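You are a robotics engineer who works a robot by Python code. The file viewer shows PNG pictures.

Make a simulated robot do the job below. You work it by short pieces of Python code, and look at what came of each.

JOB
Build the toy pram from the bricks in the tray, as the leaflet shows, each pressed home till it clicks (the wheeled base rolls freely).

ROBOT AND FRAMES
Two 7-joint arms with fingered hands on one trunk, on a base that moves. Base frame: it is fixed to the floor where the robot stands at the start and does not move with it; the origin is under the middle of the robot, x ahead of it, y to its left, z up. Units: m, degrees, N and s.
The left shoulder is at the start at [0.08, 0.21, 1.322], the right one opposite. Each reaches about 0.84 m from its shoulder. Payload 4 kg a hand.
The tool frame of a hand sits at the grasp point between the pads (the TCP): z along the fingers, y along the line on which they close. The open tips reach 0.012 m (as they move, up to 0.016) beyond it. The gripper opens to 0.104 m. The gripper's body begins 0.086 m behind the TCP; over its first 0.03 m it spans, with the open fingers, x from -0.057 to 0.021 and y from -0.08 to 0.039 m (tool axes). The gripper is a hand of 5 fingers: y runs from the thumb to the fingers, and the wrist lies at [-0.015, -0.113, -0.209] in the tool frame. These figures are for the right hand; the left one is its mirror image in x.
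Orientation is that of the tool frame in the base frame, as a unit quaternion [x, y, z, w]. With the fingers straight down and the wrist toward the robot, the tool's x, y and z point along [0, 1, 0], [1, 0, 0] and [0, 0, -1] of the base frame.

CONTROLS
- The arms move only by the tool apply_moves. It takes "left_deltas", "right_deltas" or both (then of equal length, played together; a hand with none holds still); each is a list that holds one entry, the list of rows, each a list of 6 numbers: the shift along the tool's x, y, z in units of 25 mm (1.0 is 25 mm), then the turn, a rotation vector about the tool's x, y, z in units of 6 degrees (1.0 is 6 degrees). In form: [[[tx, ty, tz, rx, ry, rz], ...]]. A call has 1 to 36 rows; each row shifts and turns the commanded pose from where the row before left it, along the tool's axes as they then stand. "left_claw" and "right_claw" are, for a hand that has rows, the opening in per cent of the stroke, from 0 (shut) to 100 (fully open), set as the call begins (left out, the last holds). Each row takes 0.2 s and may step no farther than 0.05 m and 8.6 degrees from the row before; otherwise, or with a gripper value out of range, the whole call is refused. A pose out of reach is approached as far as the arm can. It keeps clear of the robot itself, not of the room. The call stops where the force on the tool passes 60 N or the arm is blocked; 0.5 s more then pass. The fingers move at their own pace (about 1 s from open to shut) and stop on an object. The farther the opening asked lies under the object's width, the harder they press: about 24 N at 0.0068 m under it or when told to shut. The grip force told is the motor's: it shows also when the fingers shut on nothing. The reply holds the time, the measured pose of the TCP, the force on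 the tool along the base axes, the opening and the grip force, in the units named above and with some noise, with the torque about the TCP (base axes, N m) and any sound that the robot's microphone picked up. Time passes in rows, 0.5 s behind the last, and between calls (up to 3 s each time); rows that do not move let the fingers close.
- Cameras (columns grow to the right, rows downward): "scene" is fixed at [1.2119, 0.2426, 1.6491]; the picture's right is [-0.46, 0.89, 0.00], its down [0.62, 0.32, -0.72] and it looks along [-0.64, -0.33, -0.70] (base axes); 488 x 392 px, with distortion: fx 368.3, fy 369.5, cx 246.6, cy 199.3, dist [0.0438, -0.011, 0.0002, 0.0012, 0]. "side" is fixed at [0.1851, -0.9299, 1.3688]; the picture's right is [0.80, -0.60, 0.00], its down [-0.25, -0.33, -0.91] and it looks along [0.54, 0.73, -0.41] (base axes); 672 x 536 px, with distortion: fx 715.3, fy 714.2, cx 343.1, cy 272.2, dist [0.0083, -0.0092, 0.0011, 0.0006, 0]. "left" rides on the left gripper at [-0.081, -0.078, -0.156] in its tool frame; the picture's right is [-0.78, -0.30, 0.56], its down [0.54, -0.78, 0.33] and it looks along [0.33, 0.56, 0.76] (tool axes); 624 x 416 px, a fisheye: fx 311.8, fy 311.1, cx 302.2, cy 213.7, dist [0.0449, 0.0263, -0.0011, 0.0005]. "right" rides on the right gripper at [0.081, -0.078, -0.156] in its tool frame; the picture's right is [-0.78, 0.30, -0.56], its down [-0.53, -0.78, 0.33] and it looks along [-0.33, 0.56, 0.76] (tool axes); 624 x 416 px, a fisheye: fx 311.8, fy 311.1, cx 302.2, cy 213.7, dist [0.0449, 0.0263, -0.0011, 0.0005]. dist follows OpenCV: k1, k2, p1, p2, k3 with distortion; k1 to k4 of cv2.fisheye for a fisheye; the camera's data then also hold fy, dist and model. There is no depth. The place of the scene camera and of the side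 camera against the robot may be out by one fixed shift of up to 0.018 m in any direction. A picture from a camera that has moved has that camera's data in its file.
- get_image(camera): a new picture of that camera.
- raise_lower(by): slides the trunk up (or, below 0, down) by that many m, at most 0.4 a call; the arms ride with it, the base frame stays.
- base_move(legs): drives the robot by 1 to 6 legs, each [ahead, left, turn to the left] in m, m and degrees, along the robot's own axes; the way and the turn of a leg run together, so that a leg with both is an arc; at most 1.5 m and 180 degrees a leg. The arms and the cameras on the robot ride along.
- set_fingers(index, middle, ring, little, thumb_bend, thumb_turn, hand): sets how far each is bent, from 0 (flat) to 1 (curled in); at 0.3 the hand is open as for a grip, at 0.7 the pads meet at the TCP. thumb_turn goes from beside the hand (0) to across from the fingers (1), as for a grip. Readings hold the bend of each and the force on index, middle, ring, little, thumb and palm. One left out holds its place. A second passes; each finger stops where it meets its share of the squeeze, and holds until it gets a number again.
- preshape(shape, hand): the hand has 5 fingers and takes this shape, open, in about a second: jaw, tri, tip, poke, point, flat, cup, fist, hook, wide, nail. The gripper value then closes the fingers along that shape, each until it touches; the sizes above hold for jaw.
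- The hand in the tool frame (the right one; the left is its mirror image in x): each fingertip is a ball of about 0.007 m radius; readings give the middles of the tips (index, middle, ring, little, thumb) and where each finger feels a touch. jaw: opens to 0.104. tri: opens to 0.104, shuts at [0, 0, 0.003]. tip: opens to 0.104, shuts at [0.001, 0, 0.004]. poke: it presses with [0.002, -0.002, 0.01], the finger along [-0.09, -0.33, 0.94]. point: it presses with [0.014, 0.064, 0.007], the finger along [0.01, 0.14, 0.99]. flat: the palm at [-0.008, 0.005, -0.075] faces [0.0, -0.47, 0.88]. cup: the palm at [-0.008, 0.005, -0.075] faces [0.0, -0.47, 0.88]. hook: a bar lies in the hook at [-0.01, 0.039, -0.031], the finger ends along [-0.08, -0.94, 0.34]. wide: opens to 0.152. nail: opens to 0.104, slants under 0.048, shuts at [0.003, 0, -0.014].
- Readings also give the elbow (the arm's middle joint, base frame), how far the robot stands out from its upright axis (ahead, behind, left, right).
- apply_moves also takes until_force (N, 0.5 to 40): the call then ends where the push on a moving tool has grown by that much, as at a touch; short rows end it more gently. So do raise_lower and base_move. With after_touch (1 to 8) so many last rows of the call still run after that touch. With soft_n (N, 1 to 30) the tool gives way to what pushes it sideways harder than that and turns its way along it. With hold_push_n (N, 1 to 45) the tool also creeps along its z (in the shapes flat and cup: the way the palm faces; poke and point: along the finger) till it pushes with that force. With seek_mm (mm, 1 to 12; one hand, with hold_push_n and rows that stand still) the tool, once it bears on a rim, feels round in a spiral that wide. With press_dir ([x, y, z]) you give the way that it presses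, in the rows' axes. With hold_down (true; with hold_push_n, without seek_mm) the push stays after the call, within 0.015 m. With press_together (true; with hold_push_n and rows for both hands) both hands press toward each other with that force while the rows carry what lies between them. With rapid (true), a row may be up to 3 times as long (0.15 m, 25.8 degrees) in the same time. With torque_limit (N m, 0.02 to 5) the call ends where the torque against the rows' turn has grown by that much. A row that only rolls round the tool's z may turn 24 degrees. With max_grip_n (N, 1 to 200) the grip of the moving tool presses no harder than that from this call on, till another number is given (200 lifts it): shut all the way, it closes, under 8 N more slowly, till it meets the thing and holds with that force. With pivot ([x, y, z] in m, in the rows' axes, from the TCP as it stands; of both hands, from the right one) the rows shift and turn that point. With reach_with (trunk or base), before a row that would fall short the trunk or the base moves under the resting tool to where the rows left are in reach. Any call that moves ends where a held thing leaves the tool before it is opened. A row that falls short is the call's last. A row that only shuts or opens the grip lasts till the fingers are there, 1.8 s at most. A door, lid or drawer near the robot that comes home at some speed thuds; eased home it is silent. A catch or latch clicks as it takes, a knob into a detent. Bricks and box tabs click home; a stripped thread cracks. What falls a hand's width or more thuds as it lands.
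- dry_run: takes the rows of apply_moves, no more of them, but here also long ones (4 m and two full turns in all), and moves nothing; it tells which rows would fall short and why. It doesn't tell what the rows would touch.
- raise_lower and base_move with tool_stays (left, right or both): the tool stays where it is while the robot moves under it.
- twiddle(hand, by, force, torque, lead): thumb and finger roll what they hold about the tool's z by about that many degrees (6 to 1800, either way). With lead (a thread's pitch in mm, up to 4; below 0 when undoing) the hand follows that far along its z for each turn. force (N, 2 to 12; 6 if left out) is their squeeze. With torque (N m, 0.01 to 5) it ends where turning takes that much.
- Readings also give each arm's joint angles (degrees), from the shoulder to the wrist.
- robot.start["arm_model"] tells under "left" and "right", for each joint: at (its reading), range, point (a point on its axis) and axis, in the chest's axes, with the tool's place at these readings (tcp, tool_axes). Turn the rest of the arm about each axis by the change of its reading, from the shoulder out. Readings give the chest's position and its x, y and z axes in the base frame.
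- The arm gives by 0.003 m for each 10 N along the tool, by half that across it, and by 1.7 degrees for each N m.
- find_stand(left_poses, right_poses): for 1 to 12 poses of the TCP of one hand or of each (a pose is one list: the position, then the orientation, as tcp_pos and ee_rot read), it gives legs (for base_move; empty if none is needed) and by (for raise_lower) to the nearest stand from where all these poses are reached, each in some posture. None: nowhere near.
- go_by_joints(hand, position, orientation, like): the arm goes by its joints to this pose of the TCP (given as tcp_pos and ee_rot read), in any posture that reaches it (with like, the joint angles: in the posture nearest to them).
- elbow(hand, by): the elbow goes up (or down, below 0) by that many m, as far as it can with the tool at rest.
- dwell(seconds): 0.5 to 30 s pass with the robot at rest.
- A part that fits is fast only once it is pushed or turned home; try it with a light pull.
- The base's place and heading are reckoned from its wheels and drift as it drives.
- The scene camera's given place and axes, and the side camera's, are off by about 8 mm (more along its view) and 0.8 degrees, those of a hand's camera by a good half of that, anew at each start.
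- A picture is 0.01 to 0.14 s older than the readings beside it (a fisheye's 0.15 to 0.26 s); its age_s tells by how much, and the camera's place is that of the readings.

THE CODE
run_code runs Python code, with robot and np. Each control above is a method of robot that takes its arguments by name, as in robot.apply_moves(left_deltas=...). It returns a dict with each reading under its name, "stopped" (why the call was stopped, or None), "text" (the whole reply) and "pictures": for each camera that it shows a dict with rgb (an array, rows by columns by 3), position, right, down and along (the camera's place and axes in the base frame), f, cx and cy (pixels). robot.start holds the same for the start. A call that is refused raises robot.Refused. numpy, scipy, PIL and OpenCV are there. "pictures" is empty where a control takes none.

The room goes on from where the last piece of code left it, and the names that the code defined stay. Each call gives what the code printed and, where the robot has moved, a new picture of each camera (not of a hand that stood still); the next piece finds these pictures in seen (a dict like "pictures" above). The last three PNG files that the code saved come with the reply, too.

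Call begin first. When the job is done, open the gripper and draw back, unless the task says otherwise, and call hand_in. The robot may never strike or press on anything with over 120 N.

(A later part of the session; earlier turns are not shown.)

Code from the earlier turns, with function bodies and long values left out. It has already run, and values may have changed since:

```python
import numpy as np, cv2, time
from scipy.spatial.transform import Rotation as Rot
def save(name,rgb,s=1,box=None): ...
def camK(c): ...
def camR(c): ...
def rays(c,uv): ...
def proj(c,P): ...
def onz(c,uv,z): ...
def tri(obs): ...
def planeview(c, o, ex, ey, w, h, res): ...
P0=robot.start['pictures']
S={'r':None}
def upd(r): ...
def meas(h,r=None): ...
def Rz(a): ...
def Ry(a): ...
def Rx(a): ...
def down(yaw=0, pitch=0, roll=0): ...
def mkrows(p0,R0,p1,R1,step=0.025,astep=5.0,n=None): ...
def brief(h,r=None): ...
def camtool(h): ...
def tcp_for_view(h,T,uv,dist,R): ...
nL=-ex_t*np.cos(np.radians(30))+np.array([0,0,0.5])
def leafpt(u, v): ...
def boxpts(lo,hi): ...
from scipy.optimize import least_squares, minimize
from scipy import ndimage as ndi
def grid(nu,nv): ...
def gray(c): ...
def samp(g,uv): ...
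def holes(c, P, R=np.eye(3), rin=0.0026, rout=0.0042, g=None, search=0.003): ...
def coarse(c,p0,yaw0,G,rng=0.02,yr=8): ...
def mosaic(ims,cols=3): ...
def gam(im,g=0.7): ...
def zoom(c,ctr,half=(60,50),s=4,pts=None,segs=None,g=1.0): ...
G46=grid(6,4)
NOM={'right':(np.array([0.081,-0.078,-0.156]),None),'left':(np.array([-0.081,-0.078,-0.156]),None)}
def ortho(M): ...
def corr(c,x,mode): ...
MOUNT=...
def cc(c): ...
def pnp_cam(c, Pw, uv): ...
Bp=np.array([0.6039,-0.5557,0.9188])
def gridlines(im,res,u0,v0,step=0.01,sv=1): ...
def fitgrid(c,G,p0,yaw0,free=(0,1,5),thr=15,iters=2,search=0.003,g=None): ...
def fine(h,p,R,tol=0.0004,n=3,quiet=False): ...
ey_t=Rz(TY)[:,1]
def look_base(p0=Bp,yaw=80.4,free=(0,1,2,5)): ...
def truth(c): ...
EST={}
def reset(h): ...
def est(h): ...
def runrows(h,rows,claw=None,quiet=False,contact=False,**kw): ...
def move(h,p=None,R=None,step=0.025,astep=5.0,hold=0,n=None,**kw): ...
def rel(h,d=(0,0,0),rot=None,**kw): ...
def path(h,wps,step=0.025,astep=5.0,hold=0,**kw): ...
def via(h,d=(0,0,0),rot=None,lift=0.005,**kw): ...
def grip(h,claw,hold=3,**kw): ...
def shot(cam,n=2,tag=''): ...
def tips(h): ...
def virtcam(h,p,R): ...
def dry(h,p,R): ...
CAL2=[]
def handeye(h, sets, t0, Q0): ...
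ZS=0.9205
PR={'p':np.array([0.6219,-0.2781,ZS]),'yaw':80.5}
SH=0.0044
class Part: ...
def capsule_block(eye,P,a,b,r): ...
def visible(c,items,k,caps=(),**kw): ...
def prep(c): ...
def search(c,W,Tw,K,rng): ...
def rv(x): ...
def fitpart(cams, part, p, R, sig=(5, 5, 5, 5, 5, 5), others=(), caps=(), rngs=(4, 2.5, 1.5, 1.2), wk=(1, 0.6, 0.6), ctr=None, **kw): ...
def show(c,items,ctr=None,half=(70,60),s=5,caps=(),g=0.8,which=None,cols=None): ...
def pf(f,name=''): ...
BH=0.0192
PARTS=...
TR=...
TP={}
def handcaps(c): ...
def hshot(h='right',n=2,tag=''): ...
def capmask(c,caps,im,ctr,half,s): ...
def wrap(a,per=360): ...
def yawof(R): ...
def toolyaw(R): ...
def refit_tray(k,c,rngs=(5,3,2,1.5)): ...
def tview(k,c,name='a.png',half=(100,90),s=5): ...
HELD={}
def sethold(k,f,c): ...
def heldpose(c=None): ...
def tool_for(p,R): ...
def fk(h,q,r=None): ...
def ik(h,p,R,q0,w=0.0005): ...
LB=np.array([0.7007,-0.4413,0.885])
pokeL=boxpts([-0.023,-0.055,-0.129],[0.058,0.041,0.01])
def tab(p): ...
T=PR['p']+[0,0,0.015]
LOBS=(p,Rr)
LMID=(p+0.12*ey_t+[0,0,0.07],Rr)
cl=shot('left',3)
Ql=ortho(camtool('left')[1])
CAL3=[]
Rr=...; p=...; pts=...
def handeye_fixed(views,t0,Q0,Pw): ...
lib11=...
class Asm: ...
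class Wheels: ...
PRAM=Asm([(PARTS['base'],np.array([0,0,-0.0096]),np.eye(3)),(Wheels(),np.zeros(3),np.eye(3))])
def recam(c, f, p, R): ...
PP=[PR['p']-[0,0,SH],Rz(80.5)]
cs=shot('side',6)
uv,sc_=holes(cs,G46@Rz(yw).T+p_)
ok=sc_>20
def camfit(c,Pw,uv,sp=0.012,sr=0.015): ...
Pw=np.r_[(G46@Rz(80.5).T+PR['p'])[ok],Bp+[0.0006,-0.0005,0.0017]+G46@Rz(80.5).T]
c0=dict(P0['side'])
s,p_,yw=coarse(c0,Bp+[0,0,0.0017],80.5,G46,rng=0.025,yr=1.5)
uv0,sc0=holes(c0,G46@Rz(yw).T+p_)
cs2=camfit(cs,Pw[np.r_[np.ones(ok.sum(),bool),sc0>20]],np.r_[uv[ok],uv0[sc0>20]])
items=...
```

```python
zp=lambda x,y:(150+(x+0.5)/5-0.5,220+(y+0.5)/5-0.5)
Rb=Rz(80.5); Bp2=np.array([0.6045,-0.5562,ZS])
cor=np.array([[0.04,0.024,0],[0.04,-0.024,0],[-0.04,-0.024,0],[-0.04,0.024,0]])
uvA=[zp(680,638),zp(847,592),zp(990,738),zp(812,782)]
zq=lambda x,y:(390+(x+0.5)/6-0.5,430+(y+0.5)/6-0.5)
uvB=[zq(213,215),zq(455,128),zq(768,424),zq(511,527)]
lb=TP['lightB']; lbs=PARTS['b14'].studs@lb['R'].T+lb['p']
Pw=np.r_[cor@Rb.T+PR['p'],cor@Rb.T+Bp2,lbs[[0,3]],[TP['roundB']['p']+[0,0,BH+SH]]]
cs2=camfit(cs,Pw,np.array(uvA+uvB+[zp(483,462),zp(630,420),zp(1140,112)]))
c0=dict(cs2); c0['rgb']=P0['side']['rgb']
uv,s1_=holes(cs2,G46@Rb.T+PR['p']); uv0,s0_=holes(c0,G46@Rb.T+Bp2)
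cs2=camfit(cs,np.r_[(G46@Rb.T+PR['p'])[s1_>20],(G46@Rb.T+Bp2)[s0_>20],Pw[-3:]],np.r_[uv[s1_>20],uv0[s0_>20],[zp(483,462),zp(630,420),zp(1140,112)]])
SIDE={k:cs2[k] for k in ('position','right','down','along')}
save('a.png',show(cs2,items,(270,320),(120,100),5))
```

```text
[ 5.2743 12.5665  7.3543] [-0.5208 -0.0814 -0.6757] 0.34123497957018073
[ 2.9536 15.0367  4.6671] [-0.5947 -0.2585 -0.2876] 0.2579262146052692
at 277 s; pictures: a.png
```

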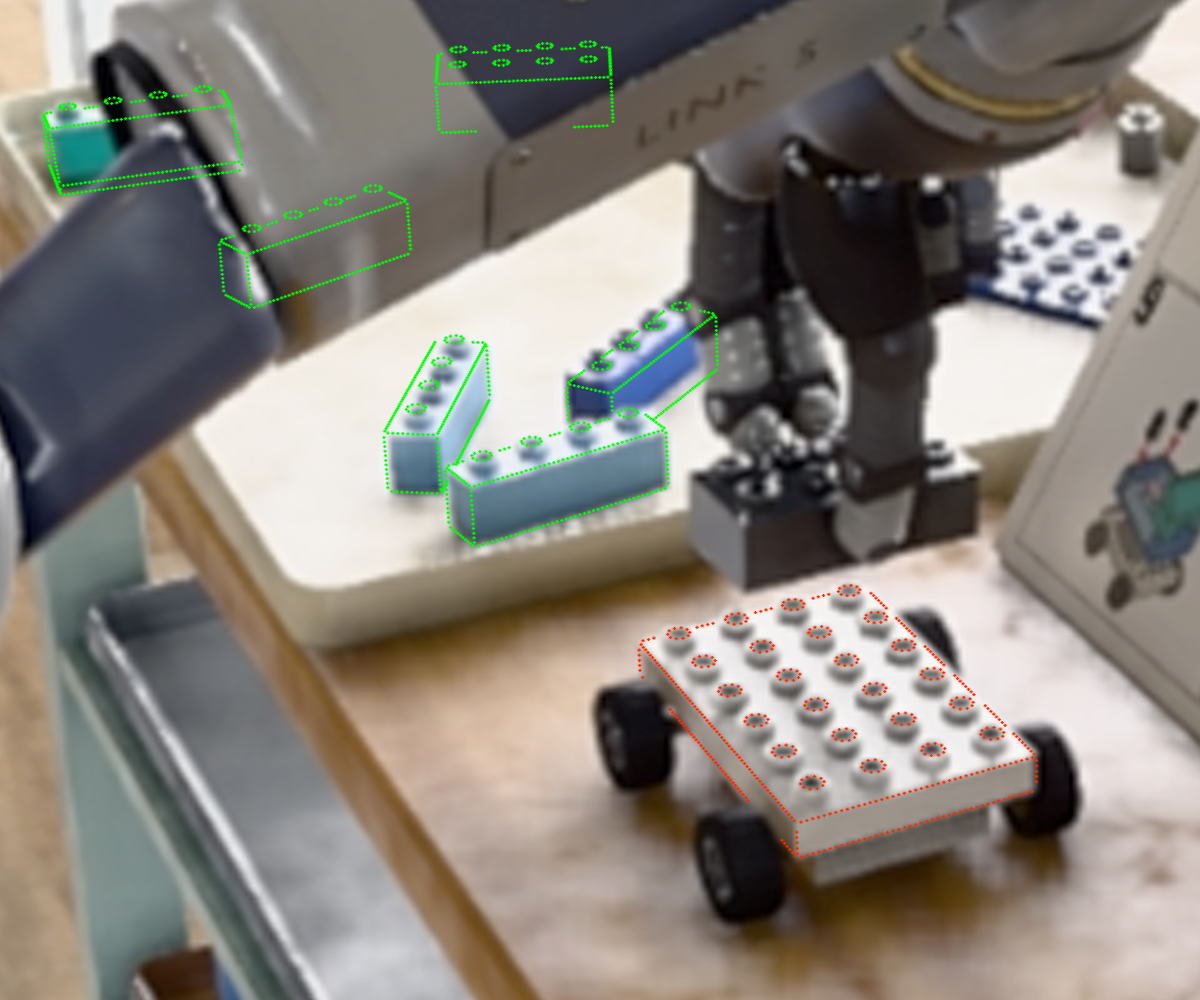

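```python
lib12 = r'''
def sshot(n=4):
    c=shot('side',n); c.update(SIDE); return c
def pramworld(lp,lR=np.eye(3)): return PP[0]+PP[1]@np.array(lp,float),PP[1]@lR
def allshots(left=True):
    cr=hshot('right'); cams=[cr]
    if left:
        cl=shot('left'); cl['caps']=cr['caps']+leftcaps(cl); cr['caps']=cr['caps']+leftcaps(cl); cams.append(cl)
    cs=sshot(); cs['caps']=list(cr['caps']); cams.append(cs)
    return cams
def leftcaps(c):
    T=c['tips']; t=T[0]; w=lambda q:c['tp']+c['tR']@np.array(q)
    return [(w(t),w(t+[0,0.006,-0.016]),0.008),(w(t+[0,0.006,-0.016]),w([-0.005,0.022,-0.038]),0.0095),(w([-0.005,0.022,-0.038]),w([-0.006,0.028,-0.08]),0.011),
            (w(T[4]),w([-0.01,-0.03,-0.045]),0.012),(w([-0.008,-0.03,-0.06]),w([0,-0.02,-0.095]),0.02)]
def measure(lp,lR,left=True,held=True,cams=None,name='a.png',rng0=4,sigb=(1.5,1.5,1.0,1.5,1.5,1.5),use=None,psig=(3,3,0.5,0.1,0.1,2),half=(75,65),update=True,guess=None):
    cams=cams or allshots(left); cr=cams[0]
    if held: part=HELD['part']; bp,bR=guess if guess is not None else heldpose(cr); oth=[(part,bp,bR)]
    else: oth=[]
    f0=fitpart(cams,PRAM,PP[0],PP[1],sig=psig,others=oth,rngs=(rng0,3,2))
    fs=[fitpart([c],PRAM,f0['p'],f0['R'],sig=(1,1,1,0.15,0.15,0.25),others=oth,rngs=(2.5,1.5,1.2)) for c in cams]
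    for c,f in zip(cams,fs): print('  ',c['cam'],'pram dx',f['x'].round(2),'rms %.2f inl %.2f n %d'%(f['rms'],f['inl'],f['n']))
    # common frame: that of the right camera's fit, with the tilt and yaw of the joint fit
    Pp,PR_=fs[0]['p'],rv(np.mean([f['x'][3:] for f in fs],0))@f0['R']
    print('pram moved',(PP[1].T@(f0['p']-PP[0])*1e3).round(2),'yaw %.2f'%f0['yaw'],'tilt',np.degrees(f0['R'][:2,2]).round(2))
    if update: PP[0]=np.r_[f0['p'][:2],ZP]; PP[1]=Rz(f0['yaw'])
    rc=[recam(c,f,Pp,PR_) for c,f in zip(cams,fs)]; out=dict(cams=rc,raw=cams,Pp=Pp,PR=PR_,f0=f0)
    items=[(PRAM,Pp,PR_)]
    if held:
        tp_,tR_=Pp+PR_@np.array(lp,float),PR_@lR
        def rep(f):
            e=PR_.T@(f['p']-tp_)*1e3; er=np.degrees(Rot.from_matrix(PR_.T@f['R']@tR_.T@PR_).as_rotvec())
            if part.rnd: er[2]=0
            return e,er
        sg=list(sigb); 
        if part.rnd: sg[5]=0
        fb=fitpart([c for c in rc if use is None or c['cam'] in use],part,bp,bR,sig=sg,others=items,rngs=(3,2,1.5,1.2))
        for c in rc:
            f=fitpart([c],part,fb['p'],fb['R'],sig=(1,1,0.15,0.2,0.2,0 if part.rnd else 1),others=items,rngs=(1.5,1.2)); e,er=rep(f)
            print('  ',c['cam'],'brick',e.round(2),er.round(2),'sd',f['sd'][[0,1,5]].round(2),'rms %.2f inl %.2f n %d'%(f['rms'],f['inl'],f['n']))
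        e,er=rep(fb); print('BRICK off (u,v,z) mm',e.round(2),'rot',er.round(2),'sd',fb['sd'].round(2),'rms %.2f inl %.2f'%(fb['rms'],fb['inl']))
        out.update(e=e,er=er,fb=fb); items=[(part,fb['p'],fb['R'])]+items
        if update: HELD['t']=cr['tR'].T@(fb['p']-cr['tp']); HELD['Q']=cr['tR'].T@fb['R']
    ctr=Pp+PR_@(np.array(lp,float)+[0,0,0.004]); ims=[]; ims2=[]
    for c in rc:
        k=2 if c['cam']=='right' else 3; hf=(252//k//1*1//1,216//k)
        hf=(84,72) if c['cam']=='right' else (63,54) if c['cam']=='left' else (42,36); s={'right':3,'left':4,'side':6}[c['cam']]
        ims.append(show(c,items,proj(c,ctr)[0],hf,s)); ims2.append(zoom(c,proj(c,ctr)[0],hf,s,g=0.8))
    save(name,mosaic(ims+ims2,len(rc)))
    return out
def correct(m,hover,lift=0.004):
    # shift and turn the hand so that the held brick lies hover over its seat
    e=m['e']*1e-3-[0,0,hover]; dR=rv(-(m['PR']@m['er'])); pb,_=heldpose(); p,R=est('right')
    pn=pb-m['PR']@e+dR@(p-pb)
    return via('right',pn-p,np.degrees(Rot.from_matrix(dR).as_rotvec()),lift=lift,quiet=True)
'''
open('lib12.py','w').write(lib12); exec(lib12)
ZP=ZS-SH
p,R=heldpose(); print(yawof(R))
TGT=(np.array([0,0,0.]),Rz(90))
if abs(wrap(yawof(PP[1]@TGT[1])-yawof(R)))>90: TGT=(TGT[0],Rz(-90))
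bp,bR=pramworld(TGT[0]+[0,0,0.0094],TGT[1])
move('right',*tool_for(bp,bR),step=0.008); via('right',quiet=True)
m=measure(*TGT)
```

```text
172.37229200760285
r p=[ 0.6206 -0.2789  0.9441] yaw=78.5 z=[ 0.008  0.017 -1.   ] F=[0.2, -0.4, 0.3] M=[-0.02, 0.01, 0.0] w=0.0229 g=24.1 ff=[13.7, 8.0, 0.0, 0.0, 21.7, 0.0] | right joints allow a turn about the tool's z of: [170.0, -110.0]
   right pram dx [ 0.11 -0.06  0.07 -0.03  0.02 -0.04] rms 0.21 inl 0.93 n 330
   left pram dx [-0.46  1.46  0.57  0.06 -0.02 -0.35] rms 0.30 inl 0.78 n 339
   side pram dx [-0.06 -0.08  0.19  0.05 -0.06 -0.28] rms 0.29 inl 0.88 n 337
pram moved [-1.04  0.49  0.73] yaw 80.70 tilt [0.07 0.1 ]
   right brick [-0.14  0.14  9.1 ] [ 0.54 -0.08 -0.13] sd [0.1  0.14 0.27] rms 0.28 inl 0.83 n 177
   left brick [0.8  0.73 9.05] [0.69 0.01 1.17] sd [0.11 0.3  0.37] rms 0.39 inl 0.67 n 171
   side brick [ 2.33 -0.31  9.14] [ 0.5  -0.01 -0.  ] sd [0.22 0.31 0.45] rms 0.40 inl 0.68 n 209
BRICK off (u,v,z) mm [0.24 0.23 9.08] rot [ 0.58 -0.02  0.58] sd [0.09 0.16 0.11 0.41 0.23 0.21] rms 0.42 inl 0.59
at 281 s; pictures: scene, right, side, a.png
```

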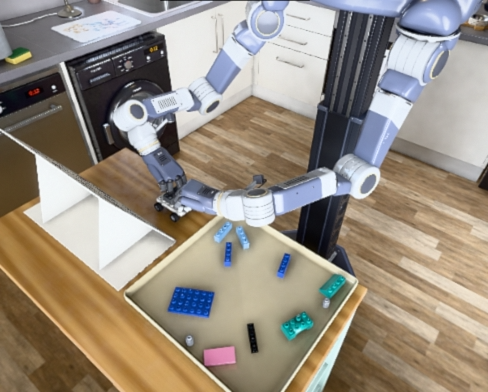

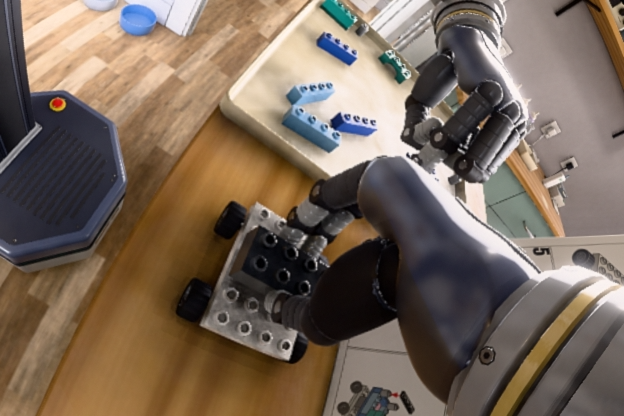

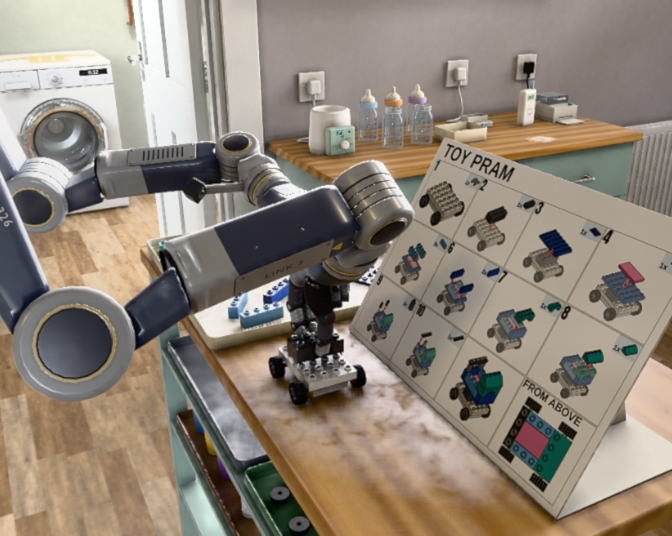

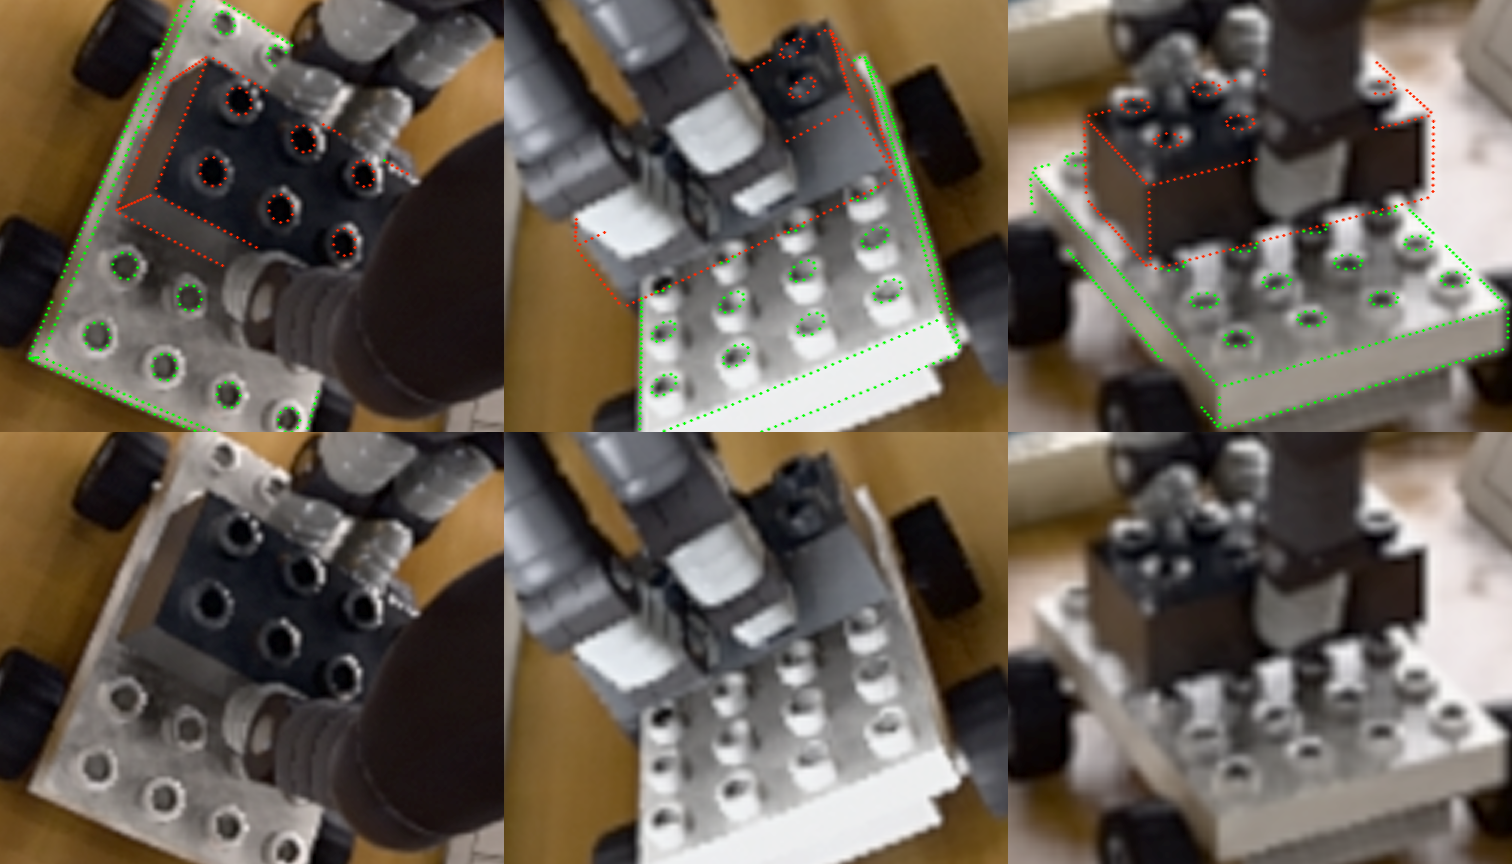

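```python
GAMMA=[1.0]
def prep(c):
    if c.get('_g')!=GAMMA[0]:
        im=c['rgb'].astype(np.float32); c['_f']=[ndi.spline_filter(im[...,i],3) for i in range(3)]
        lin=255*(im/255)**GAMMA[0]; c['_l']=[ndi.spline_filter(lin[...,i],3) for i in range(3)]; c['_g']=GAMMA[0]
    return c['_f']
def search(c,W,Tw,K,rng):
    uv=proj(c,W); t=proj(c,W+Tw*1e-4)-uv; t/=np.linalg.norm(t,axis=1)[:,None]; n=np.c_[t[:,1],-t[:,0]]
    st=0.25; s=np.arange(-rng-0.75,rng+0.76,st); F=prep(c); I=0; Lq=0
    for o in (-1,0,1):
        q=uv[:,None]+n[:,None]*s[None,:,None]+(t*np.where(K==2,0.4,1.0)[:,None]*o)[:,None]
        I=I+np.stack([ndi.map_coordinates(f,[q[...,1],q[...,0]],order=3,prefilter=False,mode='nearest') for f in F],-1)/3
        Lq=Lq+np.stack([ndi.map_coordinates(f,[q[...,1],q[...,0]],order=3,prefilter=False,mode='nearest') for f in c['_l']],-1)/3
    D=I[:,4:]-I[:,:-4]; ss=s[2:-2]; g0=np.linalg.norm(D,axis=2)/np.sqrt(3); g0=np.where((K==2)[:,None],np.maximum(-D.mean(2),0),g0)
    D=Lq[:,4:]-Lq[:,:-4]; g=np.linalg.norm(D,axis=2)/np.sqrt(3); g=np.where((K==2)[:,None],np.maximum(-D.mean(2),0),g)
    pk=np.zeros_like(g,bool); pk[:,1:-1]=(g[:,1:-1]>g[:,:-2])&(g[:,1:-1]>=g[:,2:])
    sc=np.where(pk,g0*np.exp(-0.5*(ss/(0.7*rng))**2),0); j=np.clip(sc.argmax(1),1,len(ss)-2); i=np.arange(len(j))
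    a,b,cc_=g[i,j-1],g[i,j],g[i,j+1]; dj=np.clip(0.5*(a-cc_)/np.minimum(a-2*b+cc_,-1e-6),-1,1)
    off=ss[j]+dj*st; w=np.where(sc.max(1)>0,np.clip((g0[i,j]-3)/15,0,1),0)
    return uv+n*off[:,None],n,w
def edge_res(f):
    # mean residual per edge kind (outward is negative for holes)
    for c,P,q,n,w,K in f['M']:
        e=((proj(c,P@f['R'].T+f['p'])-q)*n).sum(1)
        print('     ',[ (k,round(float(np.average(e[K==k],weights=w[K==k]+1e-9)),2),round(float(np.sqrt(np.average(e[K==k]**2,weights=w[K==k]+1e-9))),2)) for k in (0,1,2) if (K==k).any()])
for gmm in (1.0,1.6,2.2):
    GAMMA[0]=gmm; print('gamma',gmm)
    rr=[]
    for c in CAL2[:6]+CAL3:
        c=cc(c); c['caps']=handcaps(c) if c['cam']=='right' else []
        f=fitpart([c],PRAM,PR['p']-[0,0,SH],Rz(80.5),sig=(2,2,2,.3,.3,.5),rngs=(3,2,1.5,1.2)); rr.append(np.r_[f['x'][:3],f['rms'],f['inl']])
    print(np.mean(rr[:6],0).round(2),np.mean(rr[6:],0).round(2)); edge_res(f)
    m2=measure(*TGT,cams=m['raw'],update=False)
```

```text
gamma 1.0
[-0.27 -0.03  0.86  0.22  0.95] [-0.84  0.61  0.77  0.27  0.84]
      [(0, 0.07, 0.4), (1, 0.22, 0.32), (2, -0.4, 0.53)]
   right pram dx [ 0.1  -0.08  0.11 -0.03  0.02 -0.05] rms 0.21 inl 0.93 n 331
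   left pram dx [-0.45  1.56  0.6   0.07 -0.01 -0.35] rms 0.30 inl 0.77 n 354
   side pram dx [-0.05 -0.08  0.2   0.06 -0.06 -0.28] rms 0.29 inl 0.88 n 336
pram moved [ 0.02 -0.01  0.69] yaw 80.71 tilt [0.07 0.11]
   right brick [-1.45  0.7  10.79] [ 0.57  0.68 -0.83] sd [0.1  0.12 0.24] rms 0.27 inl 0.81 n 183
   left brick [-2.62  0.72 10.8 ] [ 0.65  0.65 -0.22] sd [0.09 0.26 0.34] rms 0.33 inl 0.73 n 167
   side brick [-0.11  0.71 10.82] [ 0.52  0.72 -0.15] sd [0.22 0.3  0.45] rms 0.38 inl 0.65 n 210
BRICK off (u,v,z) mm [-1.34  0.76 10.8 ] rot [ 0.62  0.71 -0.43] sd [0.07 0.14 0.1  0.36 0.2  0.19] rms 0.35 inl 0.69
gamma 1.6
[-0.05  0.01  0.12  0.2   0.95] [-0.57 -0.03  0.07  0.25  0.87]
      [(0, 0.16, 0.5), (1, 0.32, 0.53), (2, -0.26, 0.38)]
   right pram dx [ 0.27 -0.03 -0.26  0.04  0.01 -0.07] rms 0.20 inl 0.94 n 331
   left pram dx [-0.38  0.79  0.16  0.07  0.   -0.3 ] rms 0.28 inl 0.79 n 356
   side pram dx [-0.01  0.08  0.2   0.06 -0.08 -0.31] rms 0.27 inl 0.89 n 336
pram moved [ 0.14 -0.07  0.58] yaw 80.75 tilt [0.12 0.13]
   right brick [-1.41  1.02 11.43] [ 0.41 -0.17 -0.76] sd [0.1  0.13 0.25] rms 0.30 inl 0.75 n 184
   left brick [-1.98  1.01 11.43] [ 0.49 -0.24 -0.36] sd [0.09 0.25 0.33] rms 0.31 inl 0.80 n 166
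   side brick [-1.15  1.31 11.41] [ 0.35 -0.17 -0.11] sd [0.22 0.28 0.43] rms 0.33 inl 0.74 n 212
BRICK off (u,v,z) mm [-1.28  1.06 11.44] rot [ 0.41 -0.16 -0.35] sd [0.07 0.14 0.09 0.35 0.19 0.2 ] rms 0.34 inl 0.73
gamma 2.2
[ 0.12  0.03 -0.41  0.22  0.94] [-0.37 -0.46 -0.41  0.25  0.87]
      [(0, 0.16, 0.51), (1, 0.37, 0.55), (2, -0.16, 0.31)]
   right pram dx [ 0.41  0.01 -0.54  0.05 -0.   -0.07] rms 0.21 inl 0.91 n 331
   left pram dx [-0.34  0.27 -0.17  0.08  0.01 -0.24] rms 0.28 inl 0.79 n 357
   side pram dx [ 0.07  0.21  0.15  0.06 -0.08 -0.31] rms 0.26 inl 0.88 n 336
pram moved [ 0.21 -0.09  0.54] yaw 80.73 tilt [0.14 0.15]
   right brick [-1.33  1.24 11.61] [ 0.57 -0.68 -0.73] sd [0.1  0.13 0.26] rms 0.32 inl 0.73 n 184
   left brick [-1.68  1.21 11.6 ] [ 0.61 -0.7  -0.71] sd [0.09 0.26 0.32] rms 0.30 inl 0.81 n 166
   side brick [-1.44  1.7  11.58] [ 0.5  -0.65  0.16] sd [0.22 0.28 0.42] rms 0.31 inl 0.79 n 214
BRICK off (u,v,z) mm [-1.36  1.27 11.61] rot [ 0.59 -0.67 -0.47] sd [0.07 0.13 0.08 0.33 0.19 0.19] rms 0.33 inl 0.72
at 281 s; pictures: a.png
```

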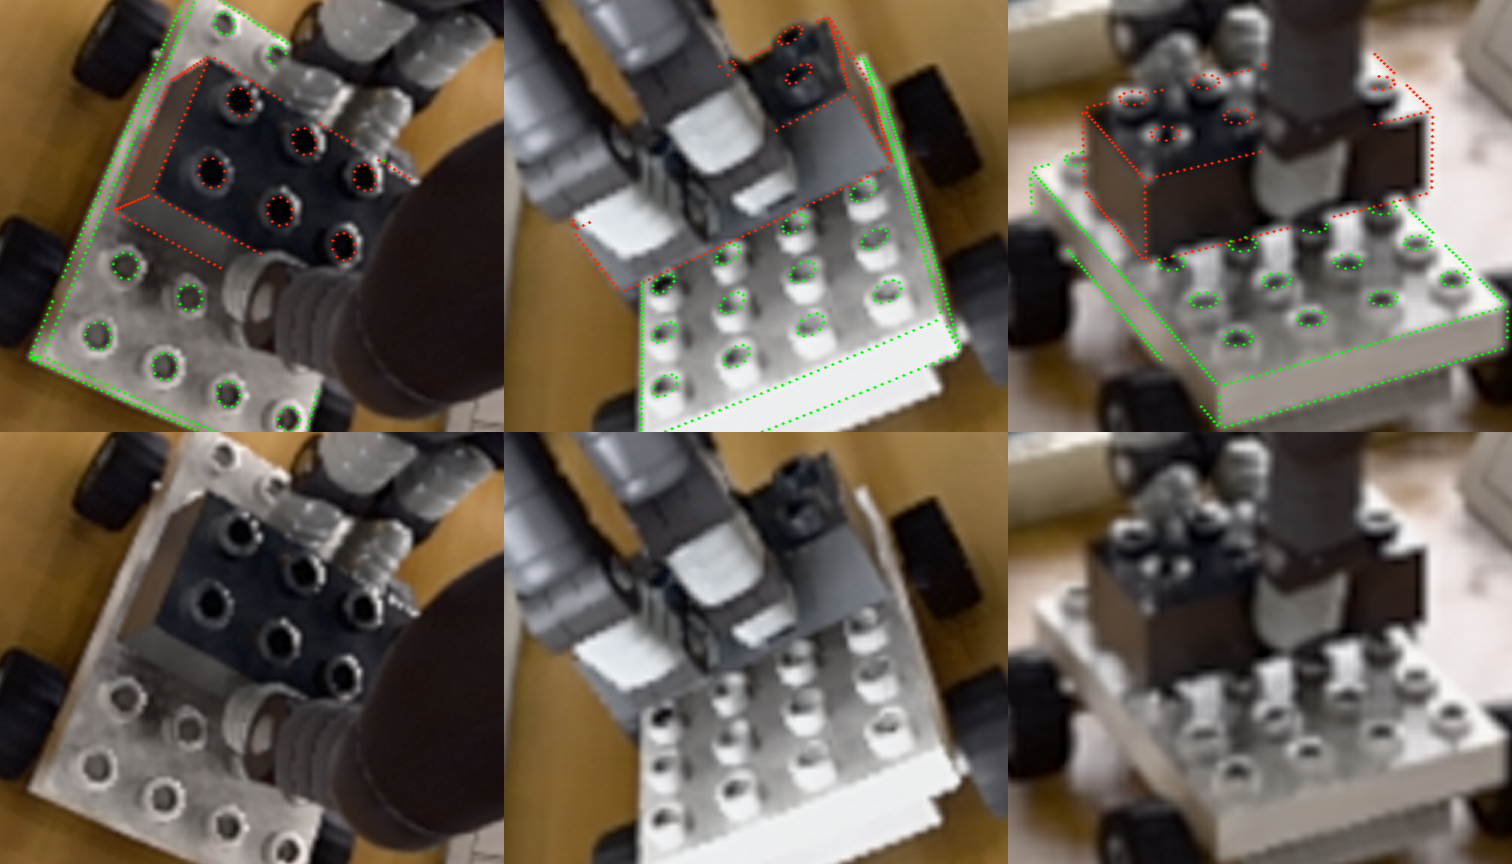

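```python
GAMMA[0]=1.8
def score(f):
    s=0
    for c,P,q,n,w,K in f['M']:
        e=((proj(c,P@f['R'].T+f['p'])-q)*n).sum(1); s+=(w*np.exp(-0.5*(e/0.45)**2)).sum()
    return s
def multifit(cams,part,p,R,starts,**kw):
    fs=[fitpart(cams,part,p+d,R,**kw) for d in starts]; sc=[score(f) for f in fs]; f=fs[int(np.argmax(sc))]
    kw2=dict(kw); kw2['rngs']=(1.5,1.2)
    g=fitpart(cams,part,f['p'],f['R'],**kw2); g['scores']=np.round(sc,0); g['alts']=[np.round((x['p']-f['p'])*1e3,1) for x in fs]
    return g
lib12=lib12.replace("fb=fitpart([c for c in rc if use is None or c['cam'] in use],part,bp,bR,sig=sg,others=items,rngs=(3,2,1.5,1.2))",
 "ray=(cr['position']-bp)/np.linalg.norm(cr['position']-bp); fb=multifit([c for c in rc if use is None or c['cam'] in use],part,bp,bR,[ray*d*1e-3 for d in (-3,-1.5,0,1.5,3)],sig=sg,others=items,rngs=(3,2,1.5,1.2)); print('   scores',fb['scores'],[round(float(np.linalg.norm(a)),1) for a in fb['alts']])")
open('lib12.py','w').write(lib12); exec(lib12)
m=measure(*TGT,cams=m['raw'])
correct(m,0.0075)
m=measure(*TGT)
print(HELD['t'],HELD['Q'][:,2],S['r']['right_fingertips'])
```

```text
right pram dx [ 0.32 -0.03 -0.36  0.04  0.01 -0.08] rms 0.20 inl 0.93 n 331
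   left pram dx [-0.37  0.6   0.05  0.07  0.   -0.29] rms 0.28 inl 0.80 n 356
   side pram dx [ 0.02  0.12  0.19  0.06 -0.08 -0.31] rms 0.27 inl 0.88 n 336
pram moved [ 0.17 -0.08  0.56] yaw 80.75 tilt [0.12 0.14]
   scores [163. 171. 231. 235. 236.] [2.6, 2.1, 0.1, 0.0, 0.0]
   right brick [-1.37  1.14 11.66] [ 0.45 -0.68 -0.8 ] sd [0.1  0.13 0.26] rms 0.31 inl 0.77 n 185
   left brick [-1.58  1.12 11.64] [ 0.51 -0.74 -0.58] sd [0.09 0.26 0.32] rms 0.31 inl 0.79 n 166
   side brick [-1.41  1.57 11.64] [ 0.4  -0.69 -0.01] sd [0.22 0.28 0.43] rms 0.33 inl 0.81 n 213
BRICK off (u,v,z) mm [-1.37  1.17 11.67] rot [ 0.46 -0.7  -0.57] sd [0.07 0.13 0.08 0.33 0.19 0.19] rms 0.32 inl 0.75
   right pram dx [ 0.63  0.01 -0.48 -0.04 -0.02 -0.27] rms 0.22 inl 0.92 n 330
   left pram dx [-0.75  0.8   0.27  0.08  0.01 -0.63] rms 0.29 inl 0.79 n 335
   side pram dx [-0.28  0.41  0.04  0.07 -0.05 -0.46] rms 0.28 inl 0.86 n 317
pram moved [-0.   -0.39  0.5 ] yaw 81.11 tilt [0.1  0.15]
   scores [233. 235. 235. 235. 235.] [0.1, 0.0, 0.0, 0.0, 0.0]
   right brick [0.15 0.69 7.49] [ 0.19 -0.4  -0.68] sd [0.11 0.13 0.28] rms 0.31 inl 0.77 n 185
   left brick [0.05 0.59 7.47] [ 0.24 -0.42 -0.25] sd [0.09 0.25 0.31] rms 0.29 inl 0.83 n 165
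   side brick [0.15 0.62 7.48] [ 0.11 -0.41 -0.08] sd [0.2  0.29 0.41] rms 0.27 inl 0.84 n 213
BRICK off (u,v,z) mm [0.2  0.64 7.51] rot [ 0.18 -0.41 -0.33] sd [0.07 0.13 0.08 0.33 0.19 0.19] rms 0.30 inl 0.81
[-0.0001 -0.0013  0.0171] [-0.0141  0.0008 -0.9999] [[0.0095, 0.0182, 0.0034], [-0.0085, 0.0189, 0.0043], [-0.0248, -0.0041, -0.0662], [-0.0375, -0.0061, -0.0714], [-0.0003, -0.0217, 0.0034]]
at 284 s; pictures: scene, right, side, a.png
```

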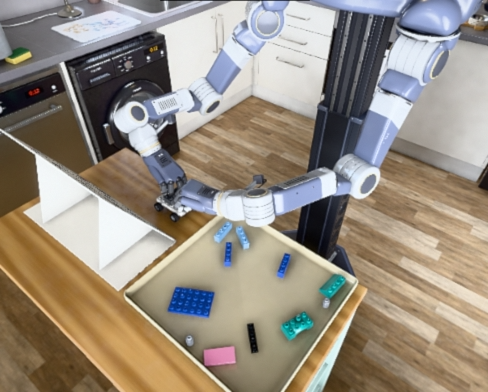

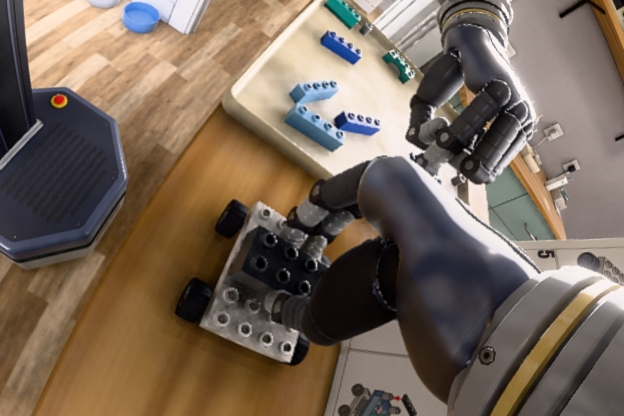

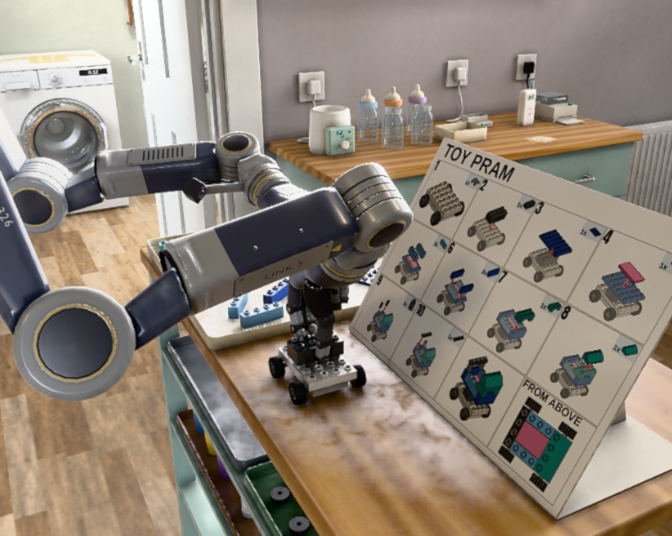

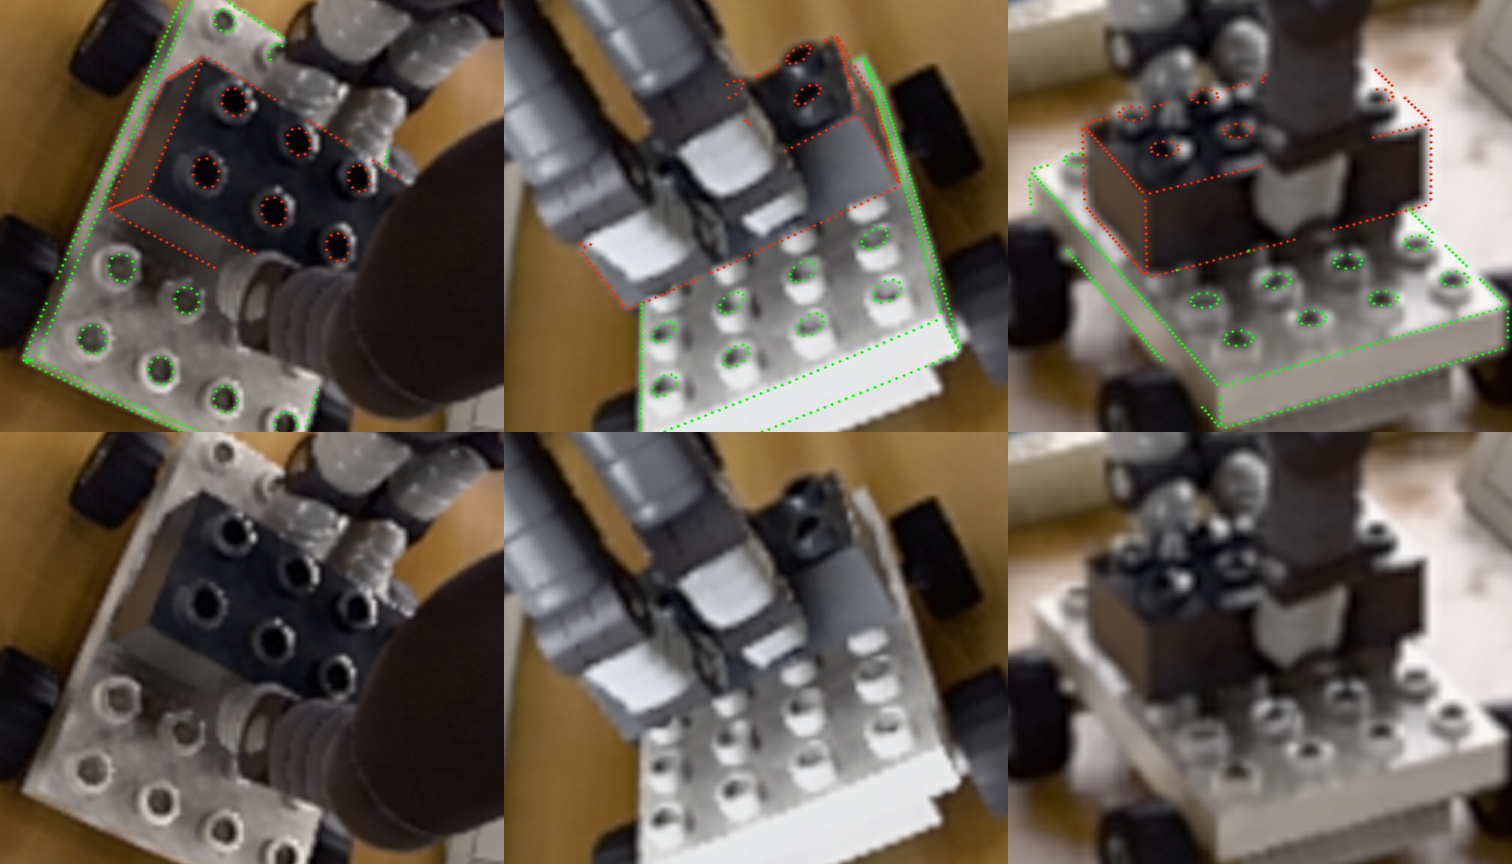

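```python
lib12=lib12.replace("if update: PP[0]=np.r_[f0['p'][:2],ZP]; PP[1]=Rz(f0['yaw'])","if update: PP[0]=np.r_[np.mean([f['p'][:2] for f in (fs[0],fs[-1])],0),ZP]; PP[1]=Rz(yawof(PR_))")
open('lib12.py','w').write(lib12); exec(lib12)
def sounds(r):
    known=('clock','left_','right_','trunk travel','robot x','stands out','chest ','right joints allow','left joints allow')
    return [l for l in r['text'].split('\n') if not l.startswith(known)]
def stepdown(h,n,dz=0.0011,fmax=8,first=None):
    z=0
    for k in range(n):
        d=first if (first and k==0) else dz; z+=d
        p,R=est(h); r=upd(robot.apply_moves(**{h+'_deltas':[[[float(v) for v in R.T@np.array([0,0,-d])/0.025]+[0.,0.,0.],[0.]*6,[0.]*6,[0.]*6]]}))
        EST[h][0]=p-[0,0,d]
        F=np.array(r[h+'_mean force']); print('down %.1f'%(z*1e3),'z',r[h+'_tcp_pos'][2],'F',F,'M',r[h+'_moment'],'ff',r[h+'_finger forces'],'tipz',np.array(r[h+'_fingertips'])[[0,1,4],2],sounds(r))
        if F[2]>fmax or r['stopped'] or any('click' in s for s in sounds(r)): break
    return r
correct(m,0.0075)
m=measure(*TGT)
if np.hypot(*m['e'][:2])<0.5:
    stepdown('right',8,first=0.002,fmax=6)
    m=measure(*TGT,name='b.png')
```

```text
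right pram dx [ 0.71 -0.   -0.36 -0.01 -0.05 -0.49] rms 0.21 inl 0.92 n 331
   left pram dx [-0.91  0.65  0.15  0.06  0.   -0.67] rms 0.28 inl 0.80 n 334
   side pram dx [-0.39  0.43 -0.04  0.06 -0.04 -0.45] rms 0.28 inl 0.85 n 317
pram moved [ 0.14 -0.14  0.53] yaw 81.17 tilt [0.1  0.06]
   scores [217. 235. 235. 235. 234.] [0.3, 0.0, 0.0, 0.0, 0.0]
   right brick [0.18 0.27 7.39] [ 0.24 -0.07  0.33] sd [0.11 0.13 0.26] rms 0.32 inl 0.74 n 184
   left brick [-0.03  0.11  7.36] [ 0.29 -0.09  0.29] sd [0.09 0.25 0.3 ] rms 0.30 inl 0.79 n 165
   side brick [0.09 0.23 7.38] [ 0.28 -0.09  0.36] sd [0.2  0.29 0.42] rms 0.28 inl 0.81 n 215
BRICK off (u,v,z) mm [0.13 0.23 7.4 ] rot [ 0.27 -0.09  0.29] sd [0.07 0.13 0.07 0.33 0.19 0.18] rms 0.30 inl 0.77
down 2.0 z 0.9385 F [-0.19 -0.05  0.05] M [-0.05, 0.0, 0.01] ff [13.7, 8.0, 0.1, 0.0, 21.7, 0.0] tipz [0.0034 0.0043 0.0034] []
down 3.1 z 0.9383 F [ 0.04 -0.04 -0.37] M [-0.04, 0.01, 0.03] ff [13.7, 8.0, 0.0, 0.0, 21.7, 0.0] tipz [0.0034 0.0043 0.0034] []
down 4.2 z 0.9376 F [ 0.59 -0.07  1.11] M [-0.01, 0.01, 0.02] ff [13.9, 8.5, 0.0, 0.0, 22.5, 0.0] tipz [0.0034 0.0023 0.0034] []
down 5.3 z 0.9374 F [-0.88  0.15  2.16] M [-0.02, 0.05, 0.04] ff [13.2, 10.2, 0.1, 0.1, 23.4, 0.1] tipz [0.0038 0.0028 0.0027] []
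down 6.4 z 0.9371 F [-1.5   0.33  3.64] M [0.03, 0.03, 0.03] ff [13.4, 10.2, 0.0, 0.0, 23.7, 0.0] tipz [0.0038 0.0028 0.0027] []
down 7.5 z 0.9365 F [-2.27  0.26  5.94] M [0.0, 0.05, 0.02] ff [13.6, 10.2, 0.1, 0.0, 23.8, 0.0] tipz [0.0038 0.0028 0.0027] []
down 8.6 z 0.9362 F [-1.71  0.38  8.  ] M [-0.01, 0.02, -0.05] ff [13.9, 10.4, 0.0, 0.0, 24.2, 0.0] tipz [0.0045 0.0028 0.0027] []
   right pram dx [ 0.28  0.25 -0.27 -0.07 -0.02 -0.09] rms 0.23 inl 0.90 n 337
   left pram dx [-0.29 -0.99 -0.6   0.01  0.08 -0.18] rms 0.27 inl 0.77 n 330
   side pram dx [ 0.14 -0.18 -0.19 -0.01 -0.07 -0.12] rms 0.25 inl 0.89 n 311
pram moved [1.77 0.31 0.51] yaw 80.35 tilt [ 0.03 -0.28]
   scores [201. 211. 214. 214. 214.] [0.6, 0.1, 0.1, 0.0, 0.0]
   right brick [-0.45  0.41  3.55] [ 0.45  0.12 -1.07] sd [0.11 0.13 0.26] rms 0.35 inl 0.73 n 186
   left brick [-0.57  0.13  3.53] [ 0.44  0.08 -0.33] sd [0.09 0.26 0.33] rms 0.30 inl 0.86 n 158
   side brick [-0.35  0.23  3.54] [ 0.37  0.07 -0.39] sd [0.2  0.3  0.44] rms 0.31 inl 0.76 n 221
BRICK off (u,v,z) mm [-0.37  0.3   3.56] rot [ 0.42  0.08 -0.69] sd [0.07 0.13 0.09 0.34 0.21 0.2 ] rms 0.33 inl 0.73
at 293 s; pictures: scene, right, side, a.png, b.png
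```

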